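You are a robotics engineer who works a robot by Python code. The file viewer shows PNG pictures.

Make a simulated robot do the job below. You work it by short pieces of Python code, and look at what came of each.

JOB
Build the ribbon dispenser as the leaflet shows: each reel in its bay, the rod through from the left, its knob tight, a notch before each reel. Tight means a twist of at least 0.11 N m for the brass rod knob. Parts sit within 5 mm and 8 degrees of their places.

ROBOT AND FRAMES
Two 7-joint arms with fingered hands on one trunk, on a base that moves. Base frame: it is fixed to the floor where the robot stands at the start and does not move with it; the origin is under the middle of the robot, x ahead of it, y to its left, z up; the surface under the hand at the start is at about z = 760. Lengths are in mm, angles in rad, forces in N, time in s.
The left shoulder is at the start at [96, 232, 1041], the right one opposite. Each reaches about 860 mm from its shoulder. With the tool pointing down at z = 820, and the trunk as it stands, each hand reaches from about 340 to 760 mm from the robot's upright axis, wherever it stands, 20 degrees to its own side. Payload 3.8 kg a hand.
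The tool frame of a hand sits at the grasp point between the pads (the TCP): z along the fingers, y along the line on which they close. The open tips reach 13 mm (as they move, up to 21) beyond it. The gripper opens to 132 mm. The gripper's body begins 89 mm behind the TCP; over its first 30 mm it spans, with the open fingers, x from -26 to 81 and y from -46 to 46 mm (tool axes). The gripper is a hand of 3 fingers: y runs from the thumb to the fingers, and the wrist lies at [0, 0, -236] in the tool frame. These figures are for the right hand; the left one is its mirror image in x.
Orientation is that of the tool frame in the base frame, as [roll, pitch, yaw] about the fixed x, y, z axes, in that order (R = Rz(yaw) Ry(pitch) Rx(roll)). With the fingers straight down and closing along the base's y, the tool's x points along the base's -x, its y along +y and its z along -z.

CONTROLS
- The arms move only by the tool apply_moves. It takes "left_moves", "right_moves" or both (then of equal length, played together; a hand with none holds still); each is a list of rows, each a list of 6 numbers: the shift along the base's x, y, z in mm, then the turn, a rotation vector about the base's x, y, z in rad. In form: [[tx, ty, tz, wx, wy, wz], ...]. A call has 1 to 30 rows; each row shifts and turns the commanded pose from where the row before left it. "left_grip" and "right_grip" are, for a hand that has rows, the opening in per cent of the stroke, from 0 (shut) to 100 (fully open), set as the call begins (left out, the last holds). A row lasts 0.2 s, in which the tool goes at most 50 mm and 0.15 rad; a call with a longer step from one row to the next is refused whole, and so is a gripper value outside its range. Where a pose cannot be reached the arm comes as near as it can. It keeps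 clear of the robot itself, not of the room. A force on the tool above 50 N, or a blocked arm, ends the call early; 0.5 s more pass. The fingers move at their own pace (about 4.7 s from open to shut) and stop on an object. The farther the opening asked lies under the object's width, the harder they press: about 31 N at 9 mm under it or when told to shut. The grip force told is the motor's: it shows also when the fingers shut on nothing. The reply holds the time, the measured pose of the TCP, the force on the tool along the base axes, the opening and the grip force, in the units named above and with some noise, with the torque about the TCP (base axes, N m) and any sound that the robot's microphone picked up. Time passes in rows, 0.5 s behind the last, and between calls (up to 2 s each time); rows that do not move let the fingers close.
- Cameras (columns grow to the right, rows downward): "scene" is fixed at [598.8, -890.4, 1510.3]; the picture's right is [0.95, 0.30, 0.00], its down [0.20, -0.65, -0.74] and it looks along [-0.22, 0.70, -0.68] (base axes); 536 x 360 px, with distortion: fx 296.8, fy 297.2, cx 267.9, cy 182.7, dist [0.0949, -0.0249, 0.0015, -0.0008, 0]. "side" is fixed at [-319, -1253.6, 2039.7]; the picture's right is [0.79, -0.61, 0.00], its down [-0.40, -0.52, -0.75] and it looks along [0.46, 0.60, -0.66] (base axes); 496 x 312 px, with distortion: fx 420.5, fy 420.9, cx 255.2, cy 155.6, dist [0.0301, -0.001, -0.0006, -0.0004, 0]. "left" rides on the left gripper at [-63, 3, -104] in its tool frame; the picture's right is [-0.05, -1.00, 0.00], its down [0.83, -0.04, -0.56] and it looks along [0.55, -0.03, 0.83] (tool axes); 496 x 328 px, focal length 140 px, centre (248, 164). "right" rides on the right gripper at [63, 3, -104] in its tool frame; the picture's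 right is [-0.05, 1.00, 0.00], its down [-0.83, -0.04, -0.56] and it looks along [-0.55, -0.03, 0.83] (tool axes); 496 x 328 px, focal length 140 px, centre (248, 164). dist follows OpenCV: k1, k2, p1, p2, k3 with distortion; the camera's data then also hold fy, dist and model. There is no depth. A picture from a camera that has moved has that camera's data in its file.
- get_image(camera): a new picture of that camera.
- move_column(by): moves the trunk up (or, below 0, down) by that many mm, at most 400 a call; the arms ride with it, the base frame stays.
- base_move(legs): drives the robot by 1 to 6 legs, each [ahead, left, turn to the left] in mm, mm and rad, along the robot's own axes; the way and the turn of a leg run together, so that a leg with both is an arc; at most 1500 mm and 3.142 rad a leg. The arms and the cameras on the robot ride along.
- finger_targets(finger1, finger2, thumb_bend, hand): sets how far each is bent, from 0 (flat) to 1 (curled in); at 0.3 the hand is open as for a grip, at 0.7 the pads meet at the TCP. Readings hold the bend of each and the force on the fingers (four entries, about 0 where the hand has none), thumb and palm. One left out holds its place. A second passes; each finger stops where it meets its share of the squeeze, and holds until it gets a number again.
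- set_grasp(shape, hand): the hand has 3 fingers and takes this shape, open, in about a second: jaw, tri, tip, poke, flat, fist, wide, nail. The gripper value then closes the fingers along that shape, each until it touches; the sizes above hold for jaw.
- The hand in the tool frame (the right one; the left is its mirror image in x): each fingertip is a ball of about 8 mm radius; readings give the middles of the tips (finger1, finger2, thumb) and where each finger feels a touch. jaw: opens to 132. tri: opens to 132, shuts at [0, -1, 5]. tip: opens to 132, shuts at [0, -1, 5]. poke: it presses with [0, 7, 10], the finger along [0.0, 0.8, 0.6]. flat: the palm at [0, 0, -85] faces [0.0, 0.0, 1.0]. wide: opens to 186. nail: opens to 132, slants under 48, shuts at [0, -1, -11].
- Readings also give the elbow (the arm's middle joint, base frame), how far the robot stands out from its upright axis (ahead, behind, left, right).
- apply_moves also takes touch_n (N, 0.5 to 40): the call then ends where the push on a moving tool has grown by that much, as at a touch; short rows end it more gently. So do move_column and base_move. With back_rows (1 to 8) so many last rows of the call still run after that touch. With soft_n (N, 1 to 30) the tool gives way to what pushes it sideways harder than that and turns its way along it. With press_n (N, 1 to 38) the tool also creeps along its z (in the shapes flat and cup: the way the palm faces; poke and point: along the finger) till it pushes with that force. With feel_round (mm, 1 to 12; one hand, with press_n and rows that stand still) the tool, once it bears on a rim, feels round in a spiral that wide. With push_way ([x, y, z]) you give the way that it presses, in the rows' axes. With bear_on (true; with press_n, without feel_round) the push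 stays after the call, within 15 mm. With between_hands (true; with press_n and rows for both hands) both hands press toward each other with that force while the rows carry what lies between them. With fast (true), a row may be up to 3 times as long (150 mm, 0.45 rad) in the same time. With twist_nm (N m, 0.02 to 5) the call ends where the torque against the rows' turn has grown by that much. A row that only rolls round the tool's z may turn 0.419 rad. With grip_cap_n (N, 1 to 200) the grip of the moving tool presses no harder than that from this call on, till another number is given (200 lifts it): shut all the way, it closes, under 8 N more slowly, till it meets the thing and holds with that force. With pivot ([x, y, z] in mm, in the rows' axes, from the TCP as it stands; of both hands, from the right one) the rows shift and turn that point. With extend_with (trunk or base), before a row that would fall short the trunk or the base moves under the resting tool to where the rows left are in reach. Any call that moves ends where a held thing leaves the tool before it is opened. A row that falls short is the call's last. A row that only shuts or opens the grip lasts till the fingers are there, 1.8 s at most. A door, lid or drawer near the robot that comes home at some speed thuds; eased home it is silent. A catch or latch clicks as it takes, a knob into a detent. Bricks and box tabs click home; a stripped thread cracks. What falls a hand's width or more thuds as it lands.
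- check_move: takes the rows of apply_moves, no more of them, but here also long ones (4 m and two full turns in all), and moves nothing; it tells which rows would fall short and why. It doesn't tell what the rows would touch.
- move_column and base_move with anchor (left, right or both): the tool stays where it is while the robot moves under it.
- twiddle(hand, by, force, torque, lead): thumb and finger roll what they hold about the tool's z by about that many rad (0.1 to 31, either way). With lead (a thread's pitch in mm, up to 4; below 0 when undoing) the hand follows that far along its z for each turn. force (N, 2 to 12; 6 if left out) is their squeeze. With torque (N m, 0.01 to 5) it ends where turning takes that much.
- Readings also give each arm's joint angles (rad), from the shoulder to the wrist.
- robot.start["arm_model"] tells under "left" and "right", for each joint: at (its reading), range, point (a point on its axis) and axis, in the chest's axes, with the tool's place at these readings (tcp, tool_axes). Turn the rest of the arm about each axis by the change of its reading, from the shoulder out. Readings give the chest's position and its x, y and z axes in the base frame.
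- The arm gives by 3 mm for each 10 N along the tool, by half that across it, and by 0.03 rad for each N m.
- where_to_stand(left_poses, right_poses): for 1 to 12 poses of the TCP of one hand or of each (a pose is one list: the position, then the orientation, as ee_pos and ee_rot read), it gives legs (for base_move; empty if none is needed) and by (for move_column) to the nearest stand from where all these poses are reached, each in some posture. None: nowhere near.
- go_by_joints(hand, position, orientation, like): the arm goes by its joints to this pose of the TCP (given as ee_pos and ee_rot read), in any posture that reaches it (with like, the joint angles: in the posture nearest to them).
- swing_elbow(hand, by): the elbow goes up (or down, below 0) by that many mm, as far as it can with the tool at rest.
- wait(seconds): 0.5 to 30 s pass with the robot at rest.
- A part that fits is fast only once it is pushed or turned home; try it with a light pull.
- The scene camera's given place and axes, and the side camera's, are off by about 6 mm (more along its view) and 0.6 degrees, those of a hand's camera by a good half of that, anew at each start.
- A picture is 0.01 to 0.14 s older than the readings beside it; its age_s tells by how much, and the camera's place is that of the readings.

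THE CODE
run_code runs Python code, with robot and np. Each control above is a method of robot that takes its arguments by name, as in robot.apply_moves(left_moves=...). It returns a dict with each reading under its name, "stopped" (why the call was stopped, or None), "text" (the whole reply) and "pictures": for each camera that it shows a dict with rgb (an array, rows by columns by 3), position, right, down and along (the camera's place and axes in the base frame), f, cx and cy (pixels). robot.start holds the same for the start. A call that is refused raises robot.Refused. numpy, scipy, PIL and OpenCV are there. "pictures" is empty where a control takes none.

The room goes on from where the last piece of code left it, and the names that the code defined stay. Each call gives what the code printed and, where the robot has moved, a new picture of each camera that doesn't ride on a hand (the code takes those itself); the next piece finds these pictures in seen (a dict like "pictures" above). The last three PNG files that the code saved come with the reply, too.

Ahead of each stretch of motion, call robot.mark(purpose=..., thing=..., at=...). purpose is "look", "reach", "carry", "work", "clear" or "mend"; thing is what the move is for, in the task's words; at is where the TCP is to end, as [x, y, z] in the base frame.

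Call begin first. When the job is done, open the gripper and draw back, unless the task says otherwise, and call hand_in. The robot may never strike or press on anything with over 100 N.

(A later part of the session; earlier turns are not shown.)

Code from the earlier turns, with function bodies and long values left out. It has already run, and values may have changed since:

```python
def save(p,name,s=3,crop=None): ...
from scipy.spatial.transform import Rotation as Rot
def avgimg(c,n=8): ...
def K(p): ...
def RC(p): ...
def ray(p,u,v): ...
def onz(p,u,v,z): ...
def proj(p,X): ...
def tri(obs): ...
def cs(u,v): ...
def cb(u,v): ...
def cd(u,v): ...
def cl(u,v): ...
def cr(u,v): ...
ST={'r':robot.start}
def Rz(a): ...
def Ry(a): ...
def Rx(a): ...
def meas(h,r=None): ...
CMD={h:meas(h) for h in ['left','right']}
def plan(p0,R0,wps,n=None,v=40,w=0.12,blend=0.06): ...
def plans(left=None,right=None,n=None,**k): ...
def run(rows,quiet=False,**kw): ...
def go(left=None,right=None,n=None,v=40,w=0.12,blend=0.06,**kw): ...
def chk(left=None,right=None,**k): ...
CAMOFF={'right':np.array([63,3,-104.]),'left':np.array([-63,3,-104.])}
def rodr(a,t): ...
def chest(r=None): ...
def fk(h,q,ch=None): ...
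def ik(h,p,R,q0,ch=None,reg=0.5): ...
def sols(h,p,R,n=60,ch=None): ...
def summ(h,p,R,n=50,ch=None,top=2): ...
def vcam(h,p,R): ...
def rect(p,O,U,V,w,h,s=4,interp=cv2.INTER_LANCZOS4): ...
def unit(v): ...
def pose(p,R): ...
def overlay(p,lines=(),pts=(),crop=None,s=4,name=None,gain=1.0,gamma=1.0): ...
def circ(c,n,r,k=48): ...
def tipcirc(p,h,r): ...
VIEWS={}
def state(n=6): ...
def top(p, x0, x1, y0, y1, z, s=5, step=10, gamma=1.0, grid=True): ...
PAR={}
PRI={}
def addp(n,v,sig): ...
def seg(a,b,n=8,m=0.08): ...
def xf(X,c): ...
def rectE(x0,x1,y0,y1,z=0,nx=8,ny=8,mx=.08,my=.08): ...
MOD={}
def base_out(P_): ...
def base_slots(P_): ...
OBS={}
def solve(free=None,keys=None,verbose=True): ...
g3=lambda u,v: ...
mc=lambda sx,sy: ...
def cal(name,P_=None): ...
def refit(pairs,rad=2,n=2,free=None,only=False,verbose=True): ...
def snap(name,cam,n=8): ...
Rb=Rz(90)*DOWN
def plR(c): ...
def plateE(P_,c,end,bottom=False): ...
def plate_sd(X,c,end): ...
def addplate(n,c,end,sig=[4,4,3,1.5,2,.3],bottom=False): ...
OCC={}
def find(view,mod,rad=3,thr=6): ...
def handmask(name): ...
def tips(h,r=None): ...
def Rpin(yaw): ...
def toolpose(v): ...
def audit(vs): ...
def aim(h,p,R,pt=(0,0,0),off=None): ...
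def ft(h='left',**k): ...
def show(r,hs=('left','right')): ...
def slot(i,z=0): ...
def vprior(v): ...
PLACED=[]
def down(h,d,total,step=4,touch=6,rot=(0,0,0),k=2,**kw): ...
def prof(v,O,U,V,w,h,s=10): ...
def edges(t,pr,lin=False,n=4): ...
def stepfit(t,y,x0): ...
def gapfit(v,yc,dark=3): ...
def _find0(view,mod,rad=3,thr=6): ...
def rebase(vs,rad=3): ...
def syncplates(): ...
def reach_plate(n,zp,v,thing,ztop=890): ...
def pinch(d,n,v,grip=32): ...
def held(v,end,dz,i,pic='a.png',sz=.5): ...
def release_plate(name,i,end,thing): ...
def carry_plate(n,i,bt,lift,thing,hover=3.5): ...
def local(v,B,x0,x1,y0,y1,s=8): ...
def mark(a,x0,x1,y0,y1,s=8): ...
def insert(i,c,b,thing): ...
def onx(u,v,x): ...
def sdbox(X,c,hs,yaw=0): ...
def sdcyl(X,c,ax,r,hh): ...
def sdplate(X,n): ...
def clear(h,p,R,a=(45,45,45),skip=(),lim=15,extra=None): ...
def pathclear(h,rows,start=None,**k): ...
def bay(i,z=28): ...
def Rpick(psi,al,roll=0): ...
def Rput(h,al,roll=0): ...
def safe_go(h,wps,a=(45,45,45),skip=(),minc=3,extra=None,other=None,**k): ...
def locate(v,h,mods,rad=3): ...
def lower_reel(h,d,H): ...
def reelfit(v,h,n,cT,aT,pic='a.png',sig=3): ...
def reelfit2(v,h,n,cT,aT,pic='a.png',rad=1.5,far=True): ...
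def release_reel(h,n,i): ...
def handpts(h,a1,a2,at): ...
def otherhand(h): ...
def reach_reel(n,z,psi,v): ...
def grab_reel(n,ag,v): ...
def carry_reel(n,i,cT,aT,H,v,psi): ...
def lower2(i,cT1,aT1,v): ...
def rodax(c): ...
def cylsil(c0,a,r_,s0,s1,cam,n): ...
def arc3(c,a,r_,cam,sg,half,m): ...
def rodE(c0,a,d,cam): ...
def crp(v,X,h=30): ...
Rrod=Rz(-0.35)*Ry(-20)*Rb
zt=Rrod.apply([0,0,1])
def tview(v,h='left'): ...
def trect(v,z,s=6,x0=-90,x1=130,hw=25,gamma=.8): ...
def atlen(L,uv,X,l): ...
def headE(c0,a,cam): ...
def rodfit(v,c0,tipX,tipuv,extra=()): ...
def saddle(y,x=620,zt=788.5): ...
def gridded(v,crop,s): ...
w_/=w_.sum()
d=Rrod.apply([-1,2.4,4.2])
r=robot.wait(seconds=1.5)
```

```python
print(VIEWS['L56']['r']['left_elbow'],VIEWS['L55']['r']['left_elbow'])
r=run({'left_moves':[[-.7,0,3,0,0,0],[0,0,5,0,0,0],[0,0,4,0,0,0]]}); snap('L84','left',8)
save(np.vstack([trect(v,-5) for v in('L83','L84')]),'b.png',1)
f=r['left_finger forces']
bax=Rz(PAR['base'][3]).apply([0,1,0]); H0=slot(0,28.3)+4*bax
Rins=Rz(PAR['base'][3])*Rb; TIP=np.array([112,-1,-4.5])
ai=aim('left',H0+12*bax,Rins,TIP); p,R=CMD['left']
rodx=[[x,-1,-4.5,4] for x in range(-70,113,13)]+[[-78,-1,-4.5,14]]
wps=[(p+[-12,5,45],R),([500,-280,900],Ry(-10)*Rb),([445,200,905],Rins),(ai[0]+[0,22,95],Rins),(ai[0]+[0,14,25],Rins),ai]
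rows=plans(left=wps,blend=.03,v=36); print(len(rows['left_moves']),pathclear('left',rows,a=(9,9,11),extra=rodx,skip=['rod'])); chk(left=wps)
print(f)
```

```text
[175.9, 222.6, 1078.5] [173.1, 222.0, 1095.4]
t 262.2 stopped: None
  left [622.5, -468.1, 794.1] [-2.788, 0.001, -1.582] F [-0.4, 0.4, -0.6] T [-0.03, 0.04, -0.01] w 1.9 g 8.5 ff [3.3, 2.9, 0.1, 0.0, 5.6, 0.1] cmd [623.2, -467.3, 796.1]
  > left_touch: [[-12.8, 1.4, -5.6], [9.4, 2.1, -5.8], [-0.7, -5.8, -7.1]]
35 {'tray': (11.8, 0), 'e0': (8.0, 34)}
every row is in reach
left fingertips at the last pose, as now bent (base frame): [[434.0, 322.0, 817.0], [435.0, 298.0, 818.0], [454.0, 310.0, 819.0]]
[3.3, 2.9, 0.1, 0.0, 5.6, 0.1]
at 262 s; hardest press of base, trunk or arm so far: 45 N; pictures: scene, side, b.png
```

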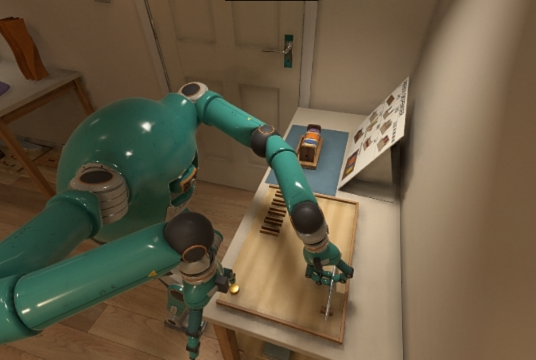

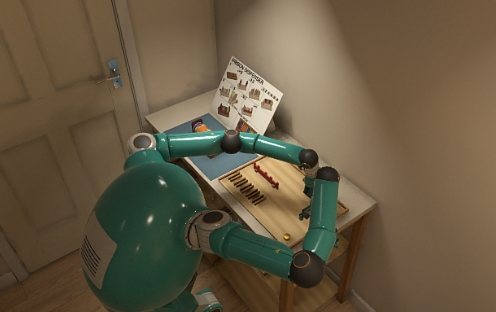

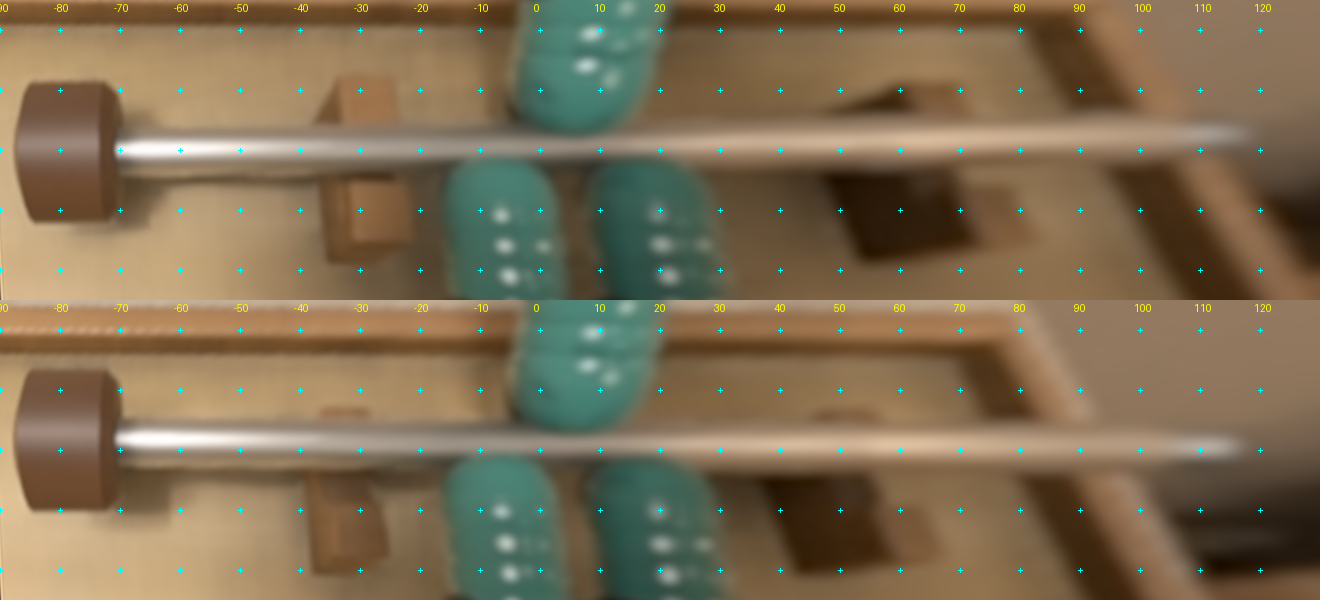

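```python
aT=unit(np.array([183,1.5,-2.8])); TIP=np.array([112,-.6,-7.8])
Rins=Rz(PAR['base'][3])*Rb; Rins=Rot.from_rotvec(np.cross(Rins.apply(aT),-bax))*Rins
ai=aim('left',H0+12*bax,Rins,TIP)
wps=[(p+[-12,5,45],R),([500,-280,900],Ry(-10)*Rb),([445,200,905],Rins),(ai[0]+[0,22,95],Rins),(ai[0]+[0,14,25],Rins),ai]
robot.mark(purpose='carry',thing='rod',at=ai[0].round().tolist())
r=safe_go('left',wps,a=(9,9,11),extra=rodx,skip=['rod'],blend=.03,n=30)
if r:
    print(r['left_elbow']); snap('L85','left',16); v='L85'
    overlay(cal(v),sum([MOD[m](PAR) for m in ['base','mat','e0']],[]),crop=(130,130,370,290),s=6,gamma=.6,name='c.png'); save(np.vstack([trect(v,-5) for v in('L84','L85')]),'b.png',1)
```

```text
rows 30 clear {'tray': (12.2, 0), 'e0': (8.1, 29)}
['every row is in reach']
t 268.5 stopped: None
  left [441.7, 310.0, 803.5] [-3.136, 0.014, -1.539] F [0.4, 1.0, -1.2] T [0.0, -0.01, -0.02] w 1.7 g 7.7 ff [3.1, 2.4, 0.1, 0.0, 5.8, 0.0] cmd [443.0, 309.7, 805.6]
  > left_touch: [[-13.2, 2.3, -5.4], [10.0, 2.0, -6.3], [-2.2, -5.4, -4.9]]
[157.8, 226.9, 1090.8]
at 269 s; hardest press of base, trunk or arm so far: 45 N; pictures: scene, side, c.png, b.png
```

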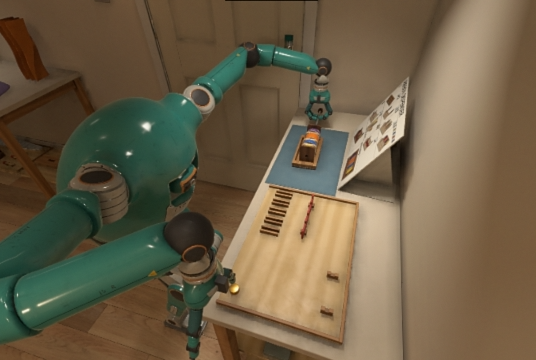

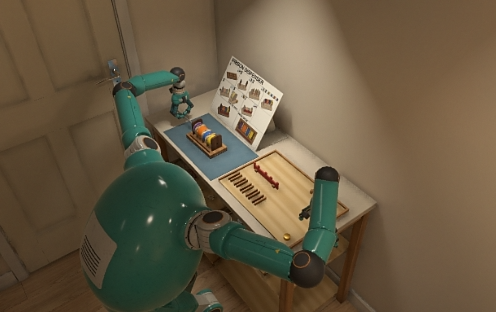

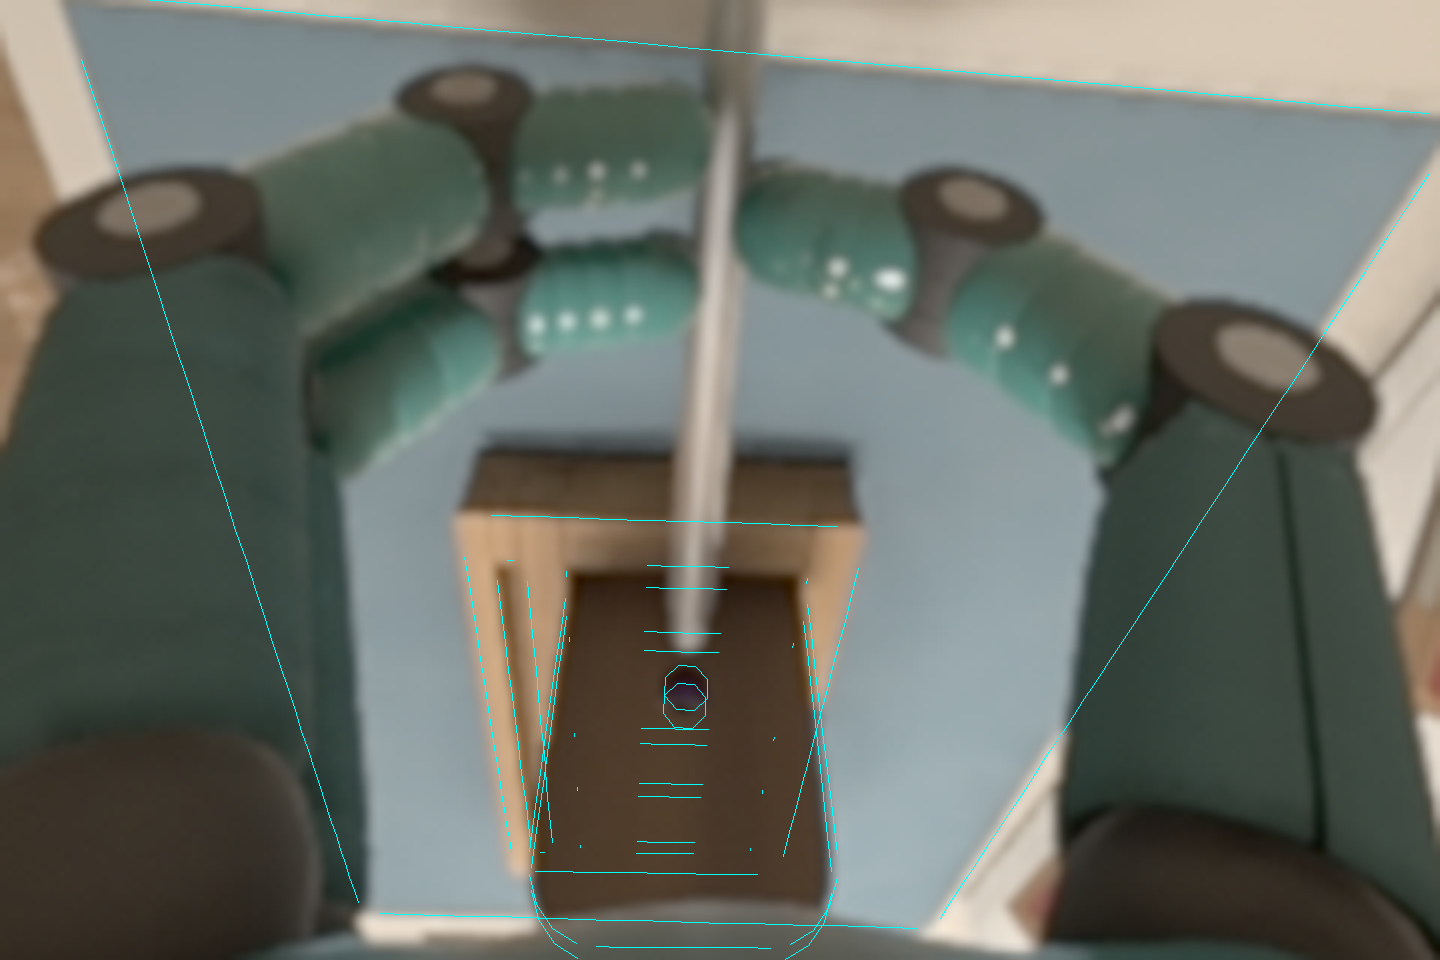

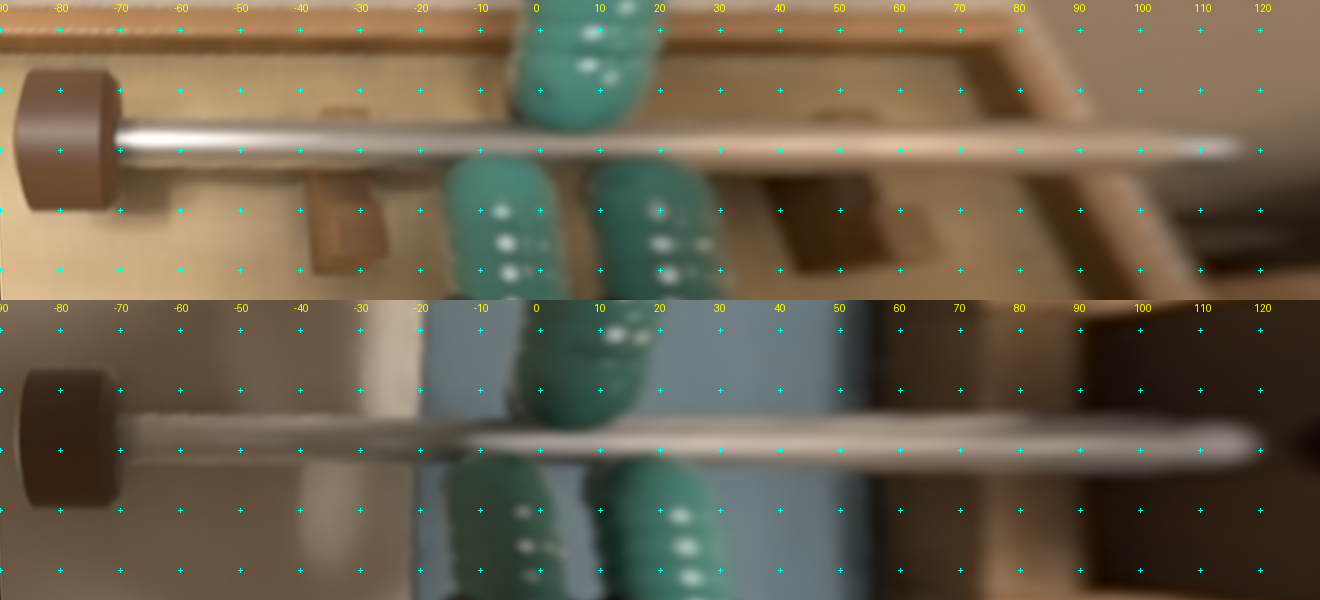

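```python
v='L85'; OCC[v]=list(PLACED)
PRI['v_'+v][0][:3]=PAR['v_'+v][:3]=vcam('left',*meas('left'))['position']-VIEWS[v]['position']; PRI['v_'+v][1][:3]=1.2
def keepmask(v,m,f):
    o=OBS[v,m]; OBS[v,m]=o[f(o[:,1],o[:,2])]
def vis(u,w): return ((w<150)&(abs(u-252)>7))|((w>195)&(w<279)&(u>195)&(u<303)&((abs(u-246)>7)|(w>240)))
for it in range(3):
    for m in('base','mat','e0'): find(v,m,2); keepmask(v,m,vis)
    solve(free=['v_'+v],keys=[(v,m) for m in('base','mat','e0')],verbose=it==2)
t,R=toolpose(v); print(t,t-meas('left')[0],t-CMD['left'][0],np.degrees((R*CMD['left'][1].inv()).as_rotvec()),PAR['e0'],H0)
for n in PLACED: print(n,PAR[n])
snap('S85','scene',24); snap('D85','side',24); snap('R8','right',12)
c0T=np.array([-71,-2,-5.]); 
def rodov(vv,h_=14,s=16):
    c=cal(vv); E=rodE(t+R.apply(c0T),R.apply(aT),PAR['rodd'],c['position']); u=proj(c,t+R.apply([10,0,0]))[0].astype(int); cr=(u[0]-h_,u[1]-h_,u[0]+h_,u[1]+h_)
    return np.vstack([overlay(c,E_,crop=cr,s=s,gamma=.6) for E_ in([],E)])
save(np.hstack([rodov('S85',20,12),rodov('D85',20,12),rodov('R8',20,12)]),'a.png',1)
c=cal(v); E=rodE(t+R.apply(c0T),R.apply(aT),PAR['rodd'],c['position'])+[circ(H0,bax,5)]
save(np.hstack([overlay(c,E_,crop=(225,212,265,256),s=18,gamma=.5) for E_ in([],E)]),'b.png',1)
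print('tip',t+R.apply(TIP),'dir',R.apply(aT),-bax)
```

```text
L85/base:48:0.10 L85/mat:19:0.09 L85/e0:23:0.20
[442.285 309.833 802.983] [ 0.585 -0.167 -0.517] [-0.672  0.179 -2.618] [ 0.001 -0.392 -0.282] [448.166 181.654 811.887   1.652  -0.046   0.17 ] [448.051 185.652 811.687]
e0 [448.166 181.654 811.887   1.652  -0.046   0.17 ]
e4 [452.741  23.02  811.887   1.652   0.227  -0.038]
d1 [449.001 152.716 811.887   1.652   0.751   0.013]
d2 [450.469 101.787 811.887   1.652   0.29   -0.057]
d3 [451.477  66.851 811.887   1.652   0.487   0.01 ]
tip [446.44  197.804 809.097] dir [ 0.024 -1.     0.   ] [ 0.029 -1.    -0.   ]
at 269 s; hardest press of base, trunk or arm so far: 45 N; pictures: a.png, b.png
```

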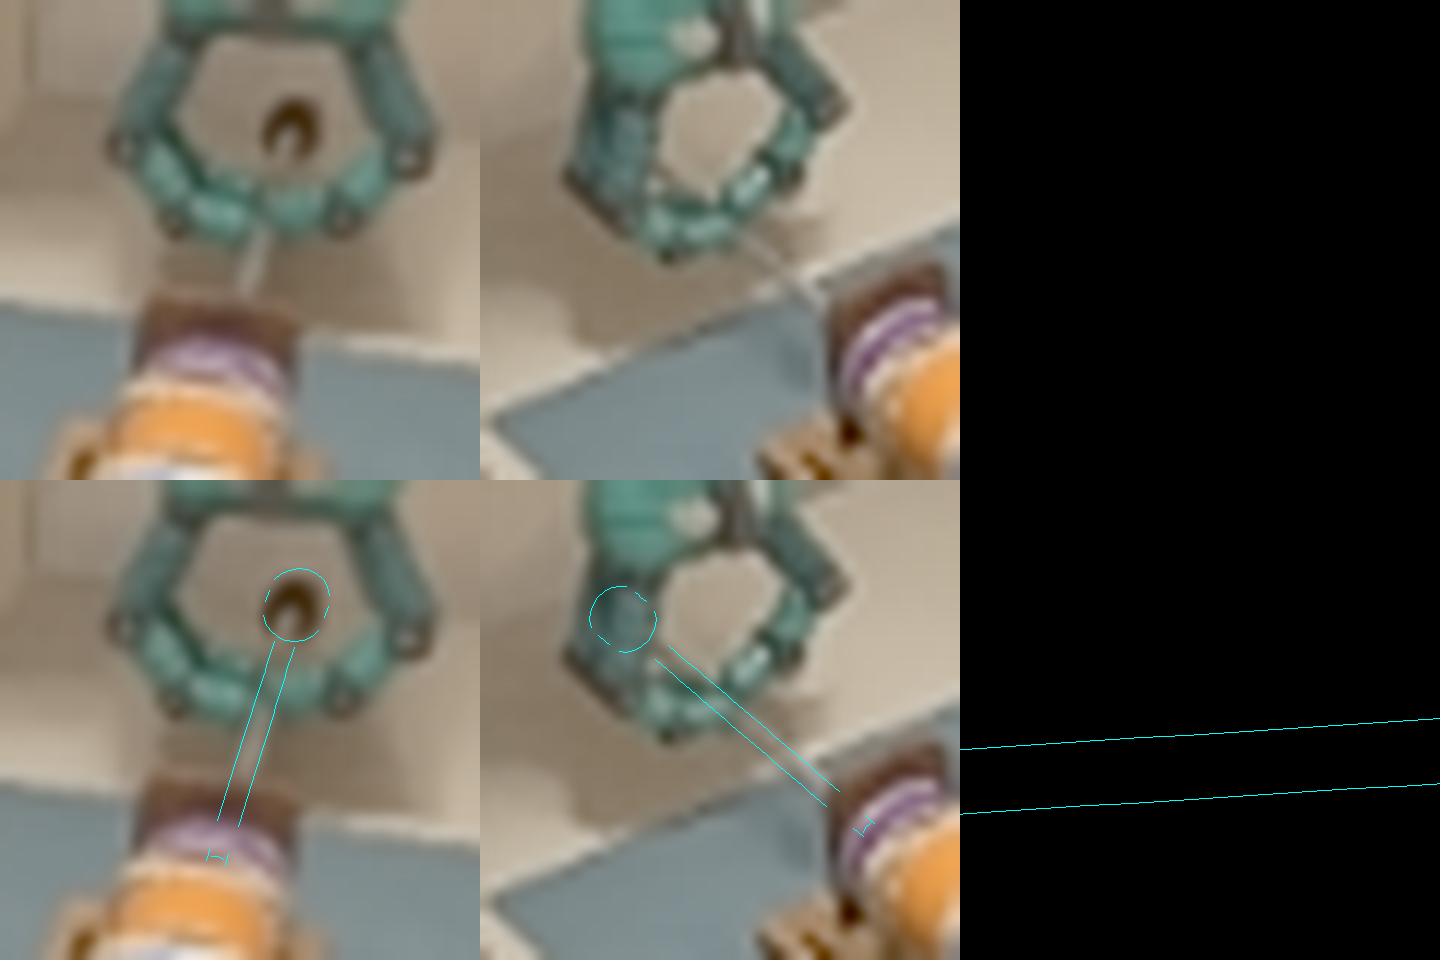

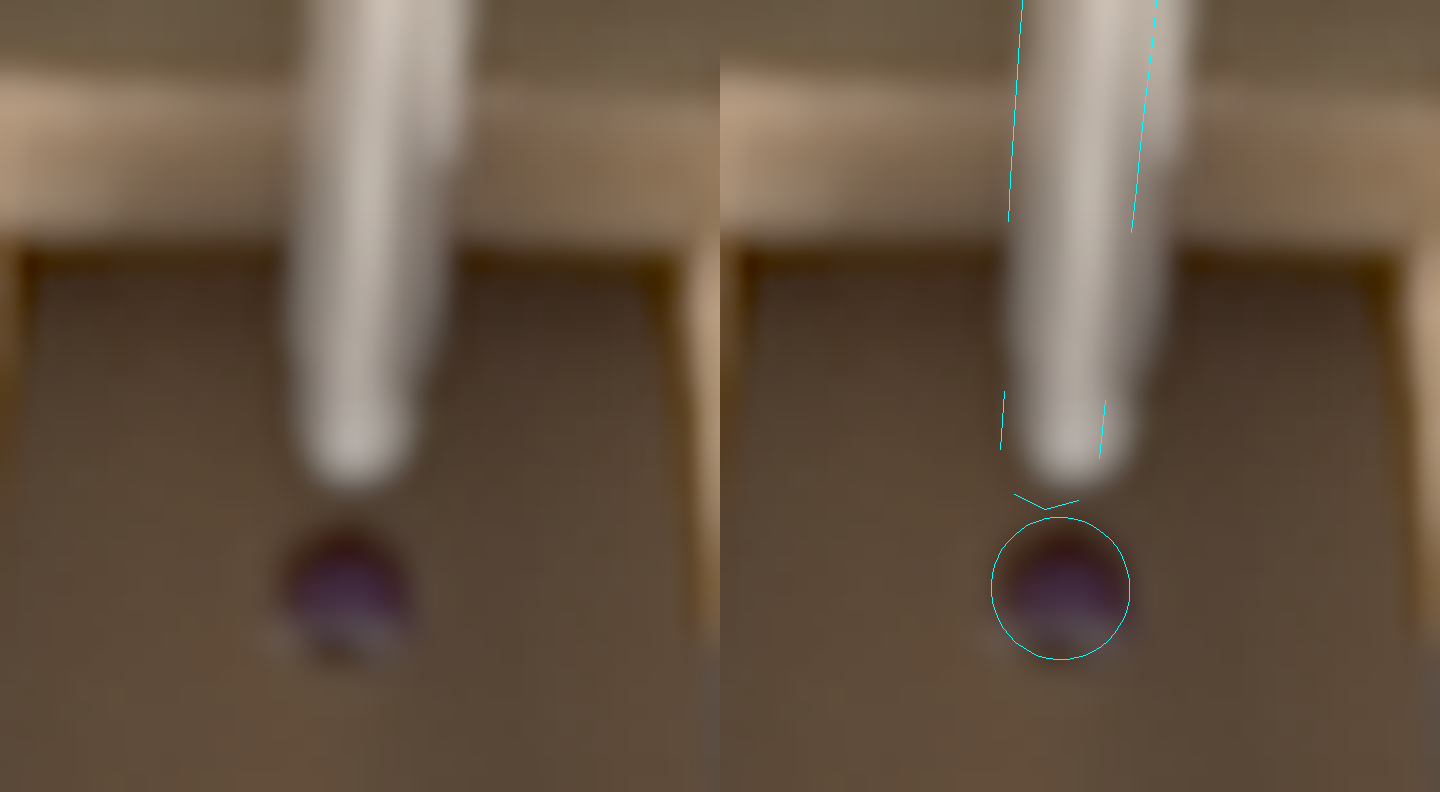

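```python
def tview(v,h='left'):
    VIEWS['T'+v]=dict(vcam(h,[0,0,0],Rot.identity()),rgb=VIEWS[v]['rgb'],cam=h,r=VIEWS[v]['r']); addp('v_T'+v,[0]*6,[.1]*6); return cal('T'+v)
c=tview('L85'); print(c['position'],c['along'],c['right'],c['f'],CAMOFF['left'],[ (k,PAR[k]) for k in PAR if k[:3]=='cam'],PAR['pld'])
zs={}
for v in('L79','L80','L81'):
    t_,R_=toolpose(v); zs[v]=R_.inv().apply(np.array([621.5,-468,786])-t_); print(v,zs[v],R_.inv().apply([0,0,1]))
save(np.vstack([trect(v,zs[v][2],s=7,hw=16) for v in zs]+[trect(v,-4.5,s=7,hw=16) for v in('L84','L85')]),'b.png',1)
```

```text
[ -64.097    3.962 -103.751] [ 0.555 -0.033  0.831] [-0.058 -0.998 -0.001] 140.1 [ -62.957    3.473 -103.609] [('cam_left', array([-0.429, -0.89 , -0.764, -0.001,  0.005, -0.003])), ('cam_right', array([-2.526, -2.504,  2.408, -0.002, -0.008,  0.002])), ('cam_scene', array([ -6.878,  -0.935, -15.659,   0.002,  -0.01 ,   0.017])), ('cam_side', array([ 0.79 ,  0.612, -6.353, -0.004, -0.   , -0.002]))] [28.788  3.729 23.731 43.898 13.742  5.022 43.   ]
L79 [-0.712  1.792 35.874] [-0.001 -0.346 -0.938]
L80 [-0.188  2.22  -3.341] [-0.001 -0.347 -0.938]
L81 [ 0.636 -0.984 -6.882] [-0.001 -0.347 -0.938]
at 269 s; hardest press of base, trunk or arm so far: 45 N; pictures: b.png
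```

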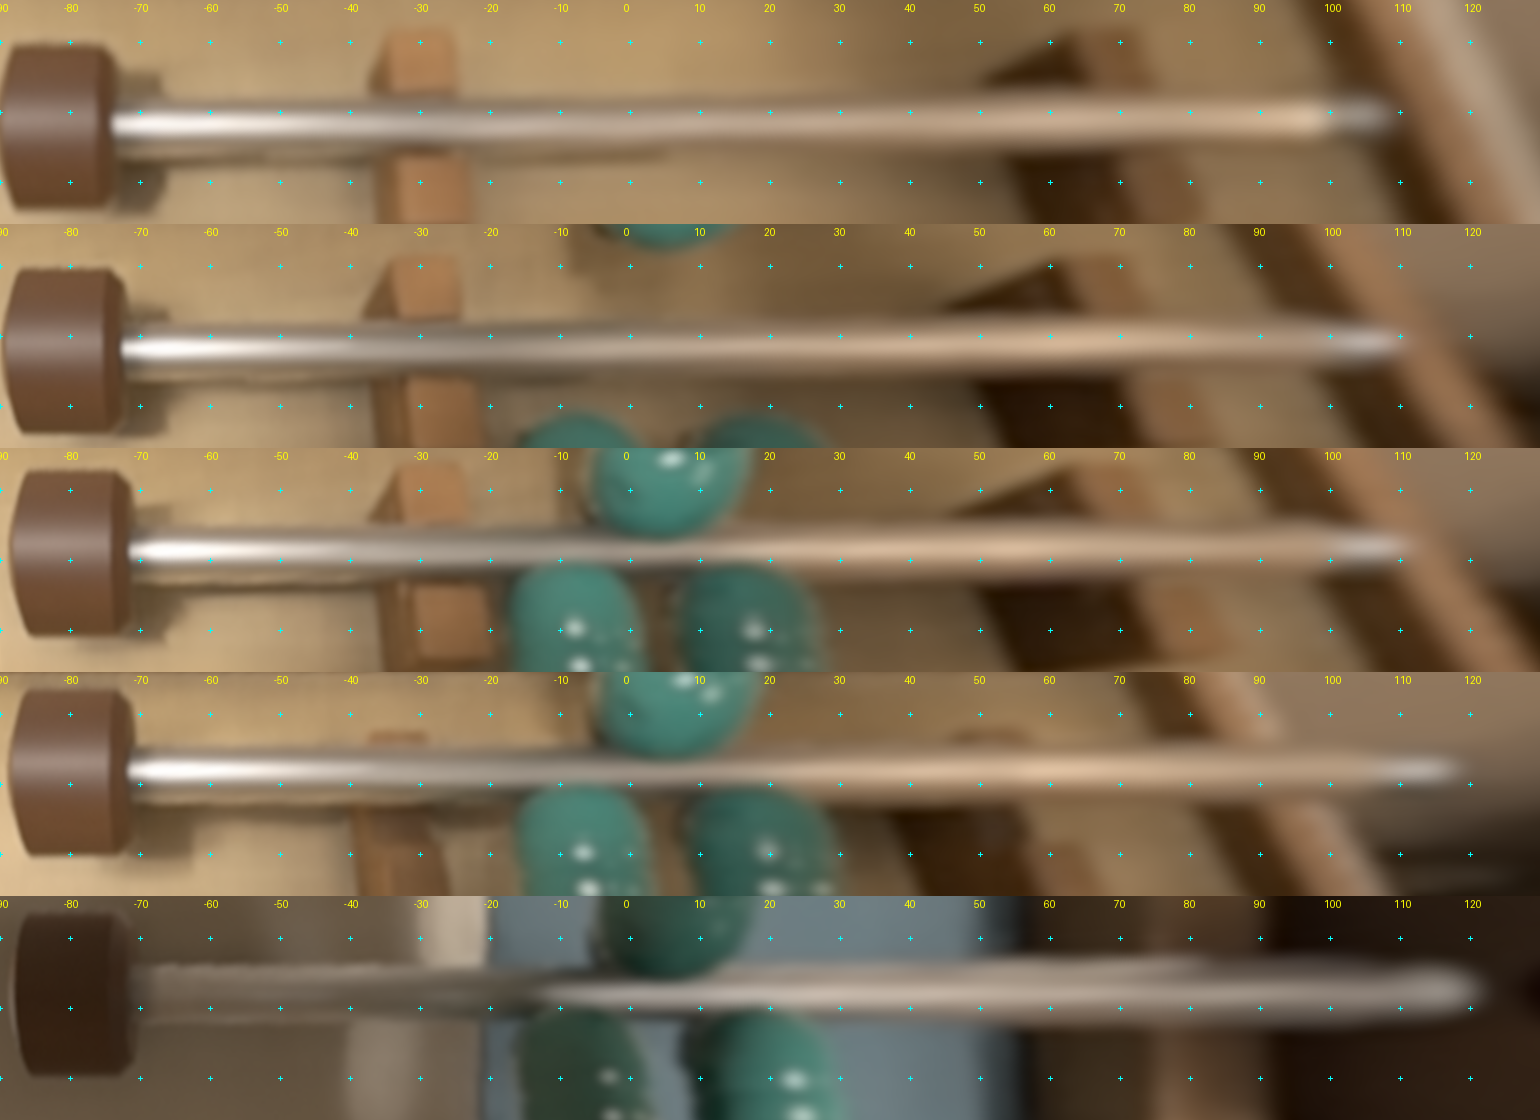

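```python
CMD['left']=(t,R)
c0T=np.array([-71.6,-2,-3.5]); TIP=np.array([107,-2.7,-7.9]); aT=unit(TIP-c0T); HH=H0+[.35,0,.15]
print(t+R.apply(TIP),R.apply(aT))
R1=Rot.from_rotvec(np.cross(R.apply(aT),-bax))*R
a1=aim('left',HH+7*bax,R1,TIP); rows=plan(t,R,[a1],n=3)+[[*map(float,-2*bax),0,0,0]]*14
robot.mark(purpose='work',thing='rod',at=(a1[0]-92*bax).round().tolist())
r=run({'left_moves':rows},touch_n=3)
def rodstate(v):
    snap(v,'left',12); m=meas('left'); tp=m[0]+m[1].apply(TIP); print('depth',(HH-tp)@bax,'tip',tp)
    overlay(cal(v),sum([MOD[m](PAR) for m in ['base','e0']],[]),crop=(160,120,340,280),s=6,gamma=.6,name='c.png'); save(np.vstack([trect(q,-4.5,s=7,hw=16) for q in('L85',v)]),'b.png',1)
rodstate('L86')
```

```text
[448.377 202.867 809.287] [ 0.036 -0.999  0.01 ]
t 272.3 stopped: None
  left [444.1, 271.0, 808.5] [-3.139, 0.022, -1.544] F [-0.7, -0.6, -0.9] T [-0.01, 0.01, -0.02] w 0.8 g 8.8 ff [3.4, 2.4, 0.0, 0.0, 6.5, 0.0] cmd [443.7, 271.7, 806.6]
  > left_touch: [[-10.8, 2.6, -4.3], [12.2, 1.4, -5.2], [-1.7, -6.0, -5.0]]
depth 21.71681611817926 tip [449.649 163.962 814.051]
at 272 s; hardest press of base, trunk or arm so far: 45 N; pictures: scene, side, c.png, b.png
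```

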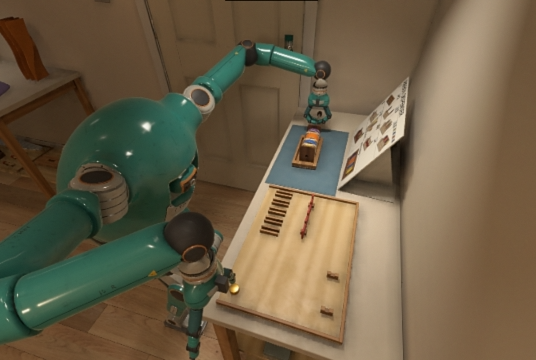

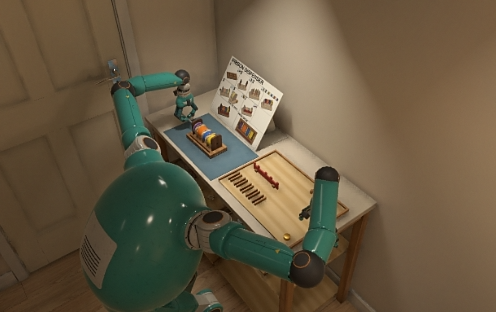

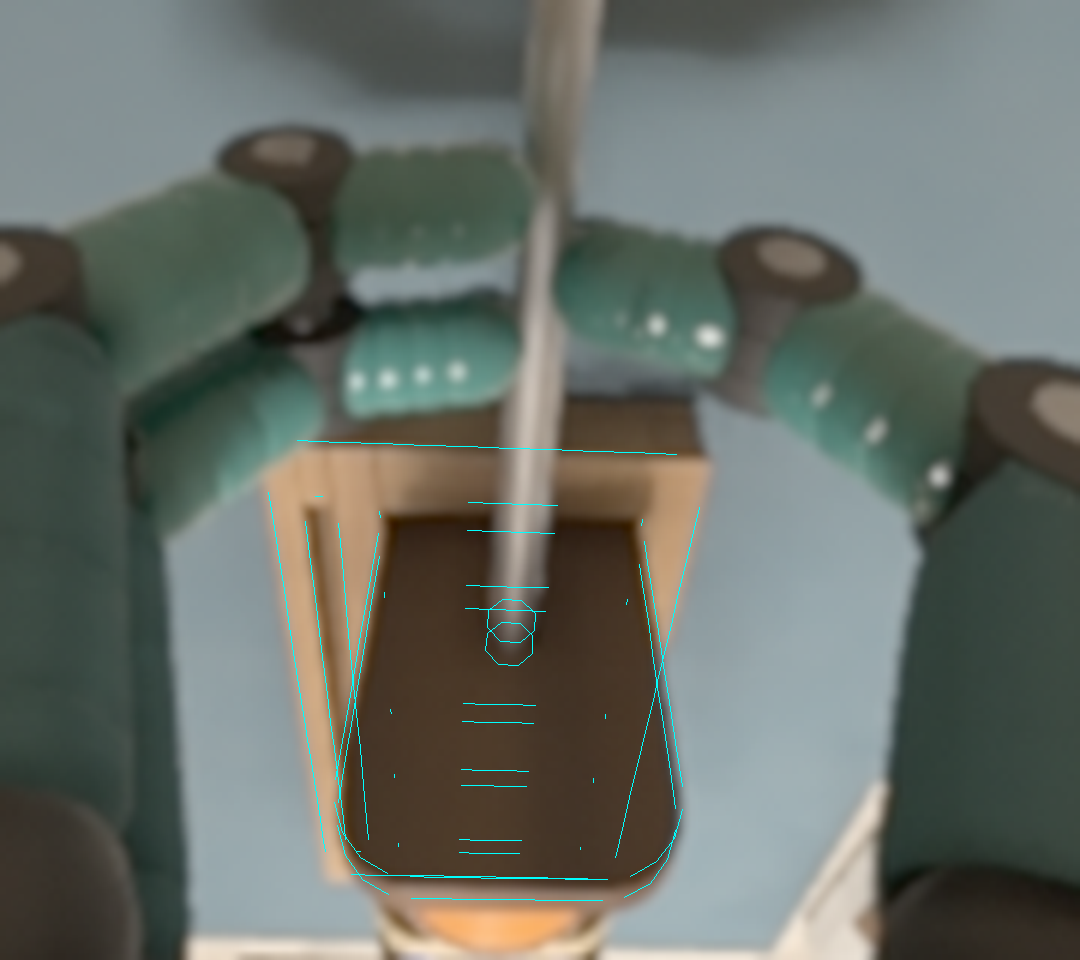

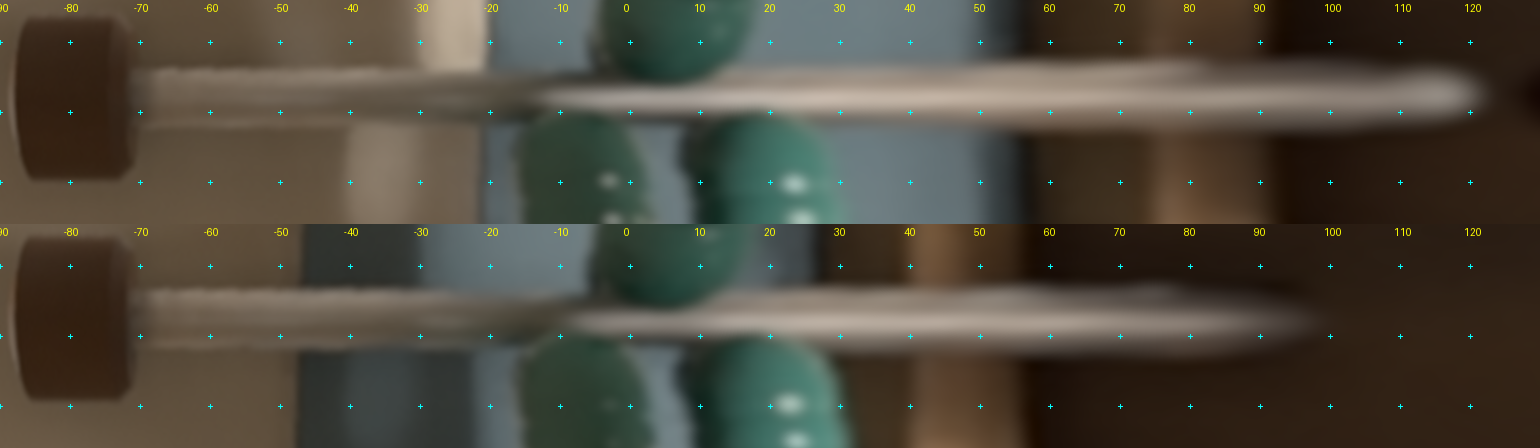

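```python
def loc2(v,visf,mods=('base','mat','e0'),h='left'):
    OCC[v]=list(PLACED); m_=meas(h,VIEWS[v]['r'])
    PRI['v_'+v][0][:3]=PAR['v_'+v][:3]=vcam(h,*m_)['position']-VIEWS[v]['position']; PRI['v_'+v][1][:3]=1.2
    for it in range(3):
        for m in mods:
            if find(v,m,2): keepmask(v,m,visf)
        solve(free=['v_'+v],keys=[(v,m) for m in mods],verbose=it==2)
    t,R=toolpose(v); print(t,'-read',t-m_[0],'-cmd',t-CMD[h][0],np.degrees((R*CMD[h][1].inv()).as_rotvec())); return t,R
t,R=loc2('L86',lambda u,w:((w<135)&(abs(u-254)>9))|((w>190)&(w<279)&(u>195)&(u<303)&((abs(u-246)>7)|(w>240))))
print(t+R.apply(TIP),t+R.apply(c0T),R.apply(aT),HH-21*bax)
```

```text
L86/base:38:0.10 L86/mat:24:0.11 L86/e0:46:0.20
[444.027 271.859 806.962] -read [-0.073  0.859 -1.538] -cmd [0.353 0.135 0.403] [-0.128  0.11   0.087]
[449.531 164.816 812.469] [444.111 343.389 812.079] [ 0.03  -1.     0.002] [449.006 164.661 811.837]
at 272 s; hardest press of base, trunk or arm so far: 45 N; pictures: none, as the robot has not moved
```

```python
CMD['left']=(t,R)
rows=[[*map(float,-2*bax+[-.15,0,-.15]),0,0,0]]*2+[[*map(float,-2.5*bax),0,0,0]]*7+[[*map(float,-4*bax),0,0,0]]*8+[[*map(float,-2*bax),0,0,0]]*5
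r=run({'left_moves':rows},touch_n=3); rodstate('L87'); snap('S87','scene',12); save(VIEWS['S87'],'a.png',8,crop=(270,80,360,180))
```

```text
t 277.2 stopped: None
  left [444.6, 207.7, 809.2] [-3.139, 0.022, -1.544] F [-1.2, 0.3, -1.4] T [-0.05, 0.01, -0.01] w 0.7 g 7.8 ff [2.7, 3.3, 0.0, 0.0, 6.7, 0.0] cmd [445.6, 208.4, 806.7]
  > left_touch: [[-14.0, 1.9, -5.3], [9.5, 2.2, -6.4], [-2.1, -4.5, -4.1]]
depth 85.00492601219756 tip [450.149 100.662 814.751]
at 277 s; hardest press of base, trunk or arm so far: 45 N; pictures: scene, side, c.png, b.png, a.png
```

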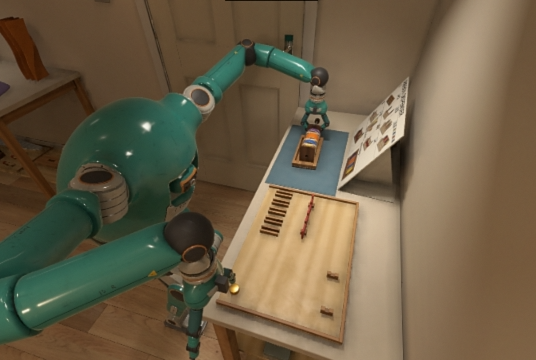

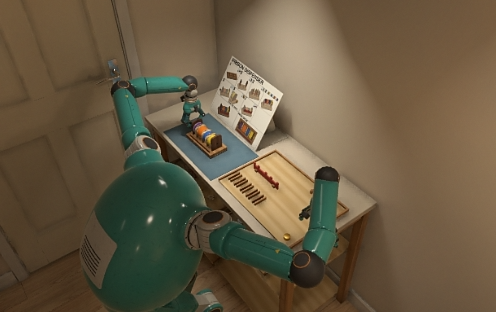

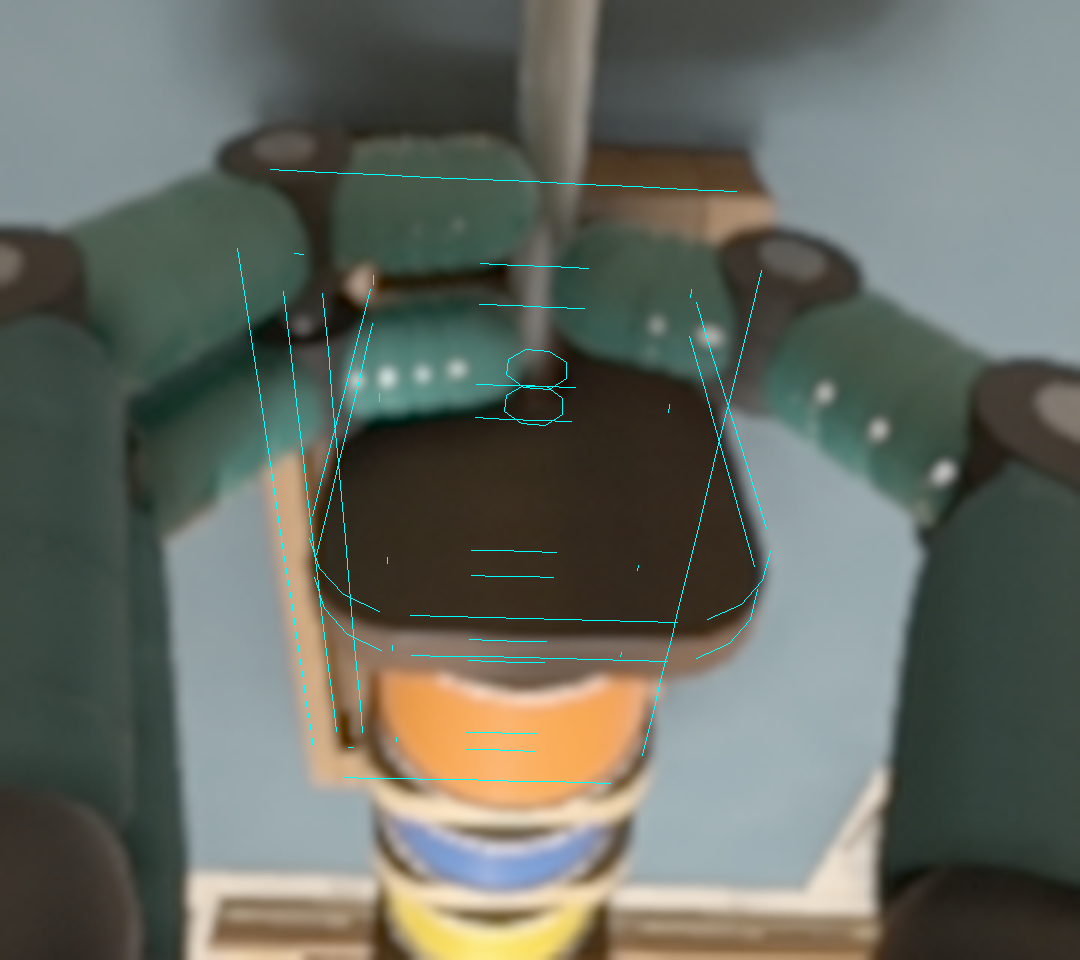

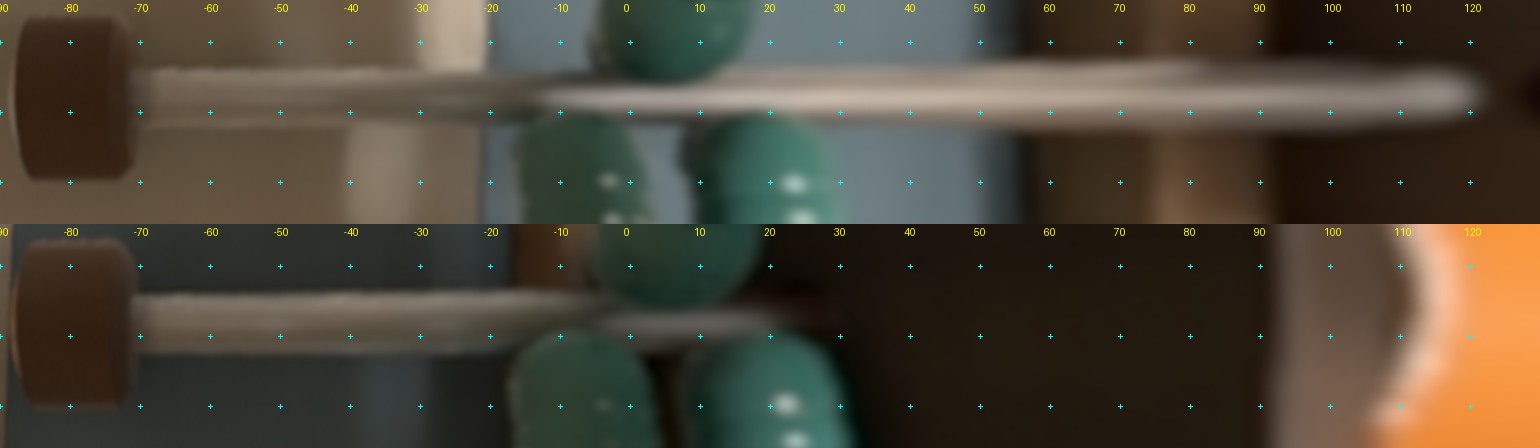

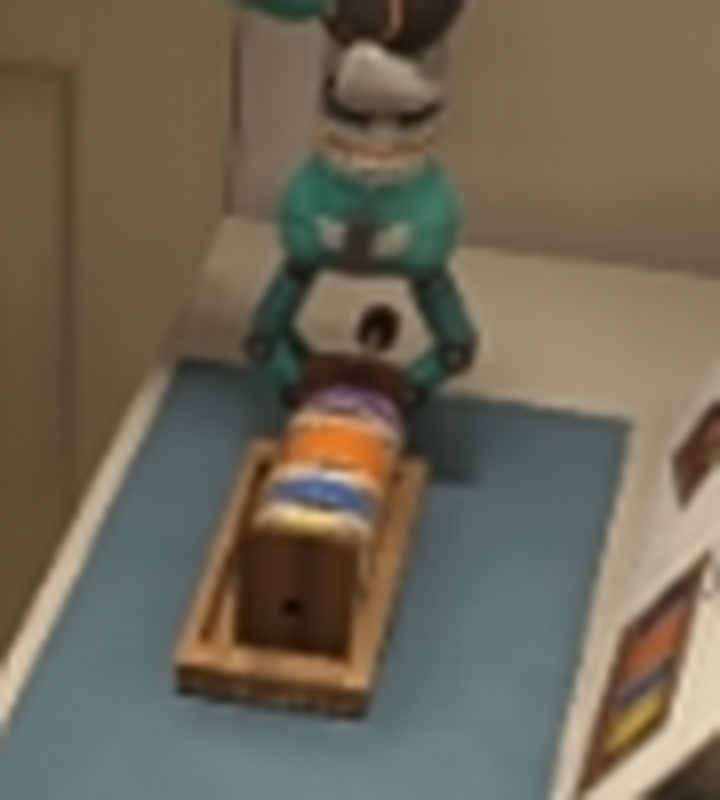

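```python
t,R=CMD['left']; t=t+[0,0,1.0]; CMD['left']=(t,R)
hend=HH+bax*(178.5-84.5+14)
Rp=Rz(PAR['base'][3])*Rb; PUSH=np.array([20,27,-11.5])
ap=aim('left',hend+5*bax,Rp,PUSH); print(ap[0])
robot.mark(purpose='reach',thing='rod',at=ap[0].round().tolist())
mid=aim('left',hend+5*bax,Rp,[20,0,-8])
rows=[[0]*6]*3+plan(t,R,[(t+30*bax,R),mid,(mid[0]+3*bax+[10,0,-1],Rp),ap],n=12,blend=.02)
r=run({'left_moves':rows},left_grip=28); print(r['left_fingertips'],r['left_elbow'])
v='L88'; snap(v,'left',16); snap('S88','scene',16); snap('D88','side',16)
E=lambda c:rodE(hend-14*bax,-bax,[4,12,14,166.5,3,12],c['position'])
overlay(cal(v),sum([MOD[m](PAR) for m in ['base','e0','mat']],[])+E(cal(v)),crop=(130,110,370,290),s=6,gamma=.6,name='c.png')
save(np.hstack([overlay(cal('S88'),[],crop=(280,90,350,180),s=8,gamma=.7),overlay(cal('D88'),E(cal('D88')),crop=(160,80,240,170),s=8,gamma=.7)]),'a.png',1)
```

```text
[471.556 319.375 800.337]
t 281.8 stopped: None
  left [470.8, 319.3, 802.0] [3.14, -0.005, -1.544] F [0.5, 0.0, 1.2] T [0.02, 0.01, 0.01] w 36.8 g 0.1 ff [0.0, 0.0, 0.0, 0.0, 0.1, 0.0] cmd [471.6, 319.4, 800.3]
[[-12.2, 26.5, -10.9], [11.7, 26.8, -10.4], [-0.1, -27.2, -12.1]] [191.8, 219.9, 1066.9]
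at 282 s; hardest press of base, trunk or arm so far: 45 N; pictures: scene, side, c.png, a.png
```

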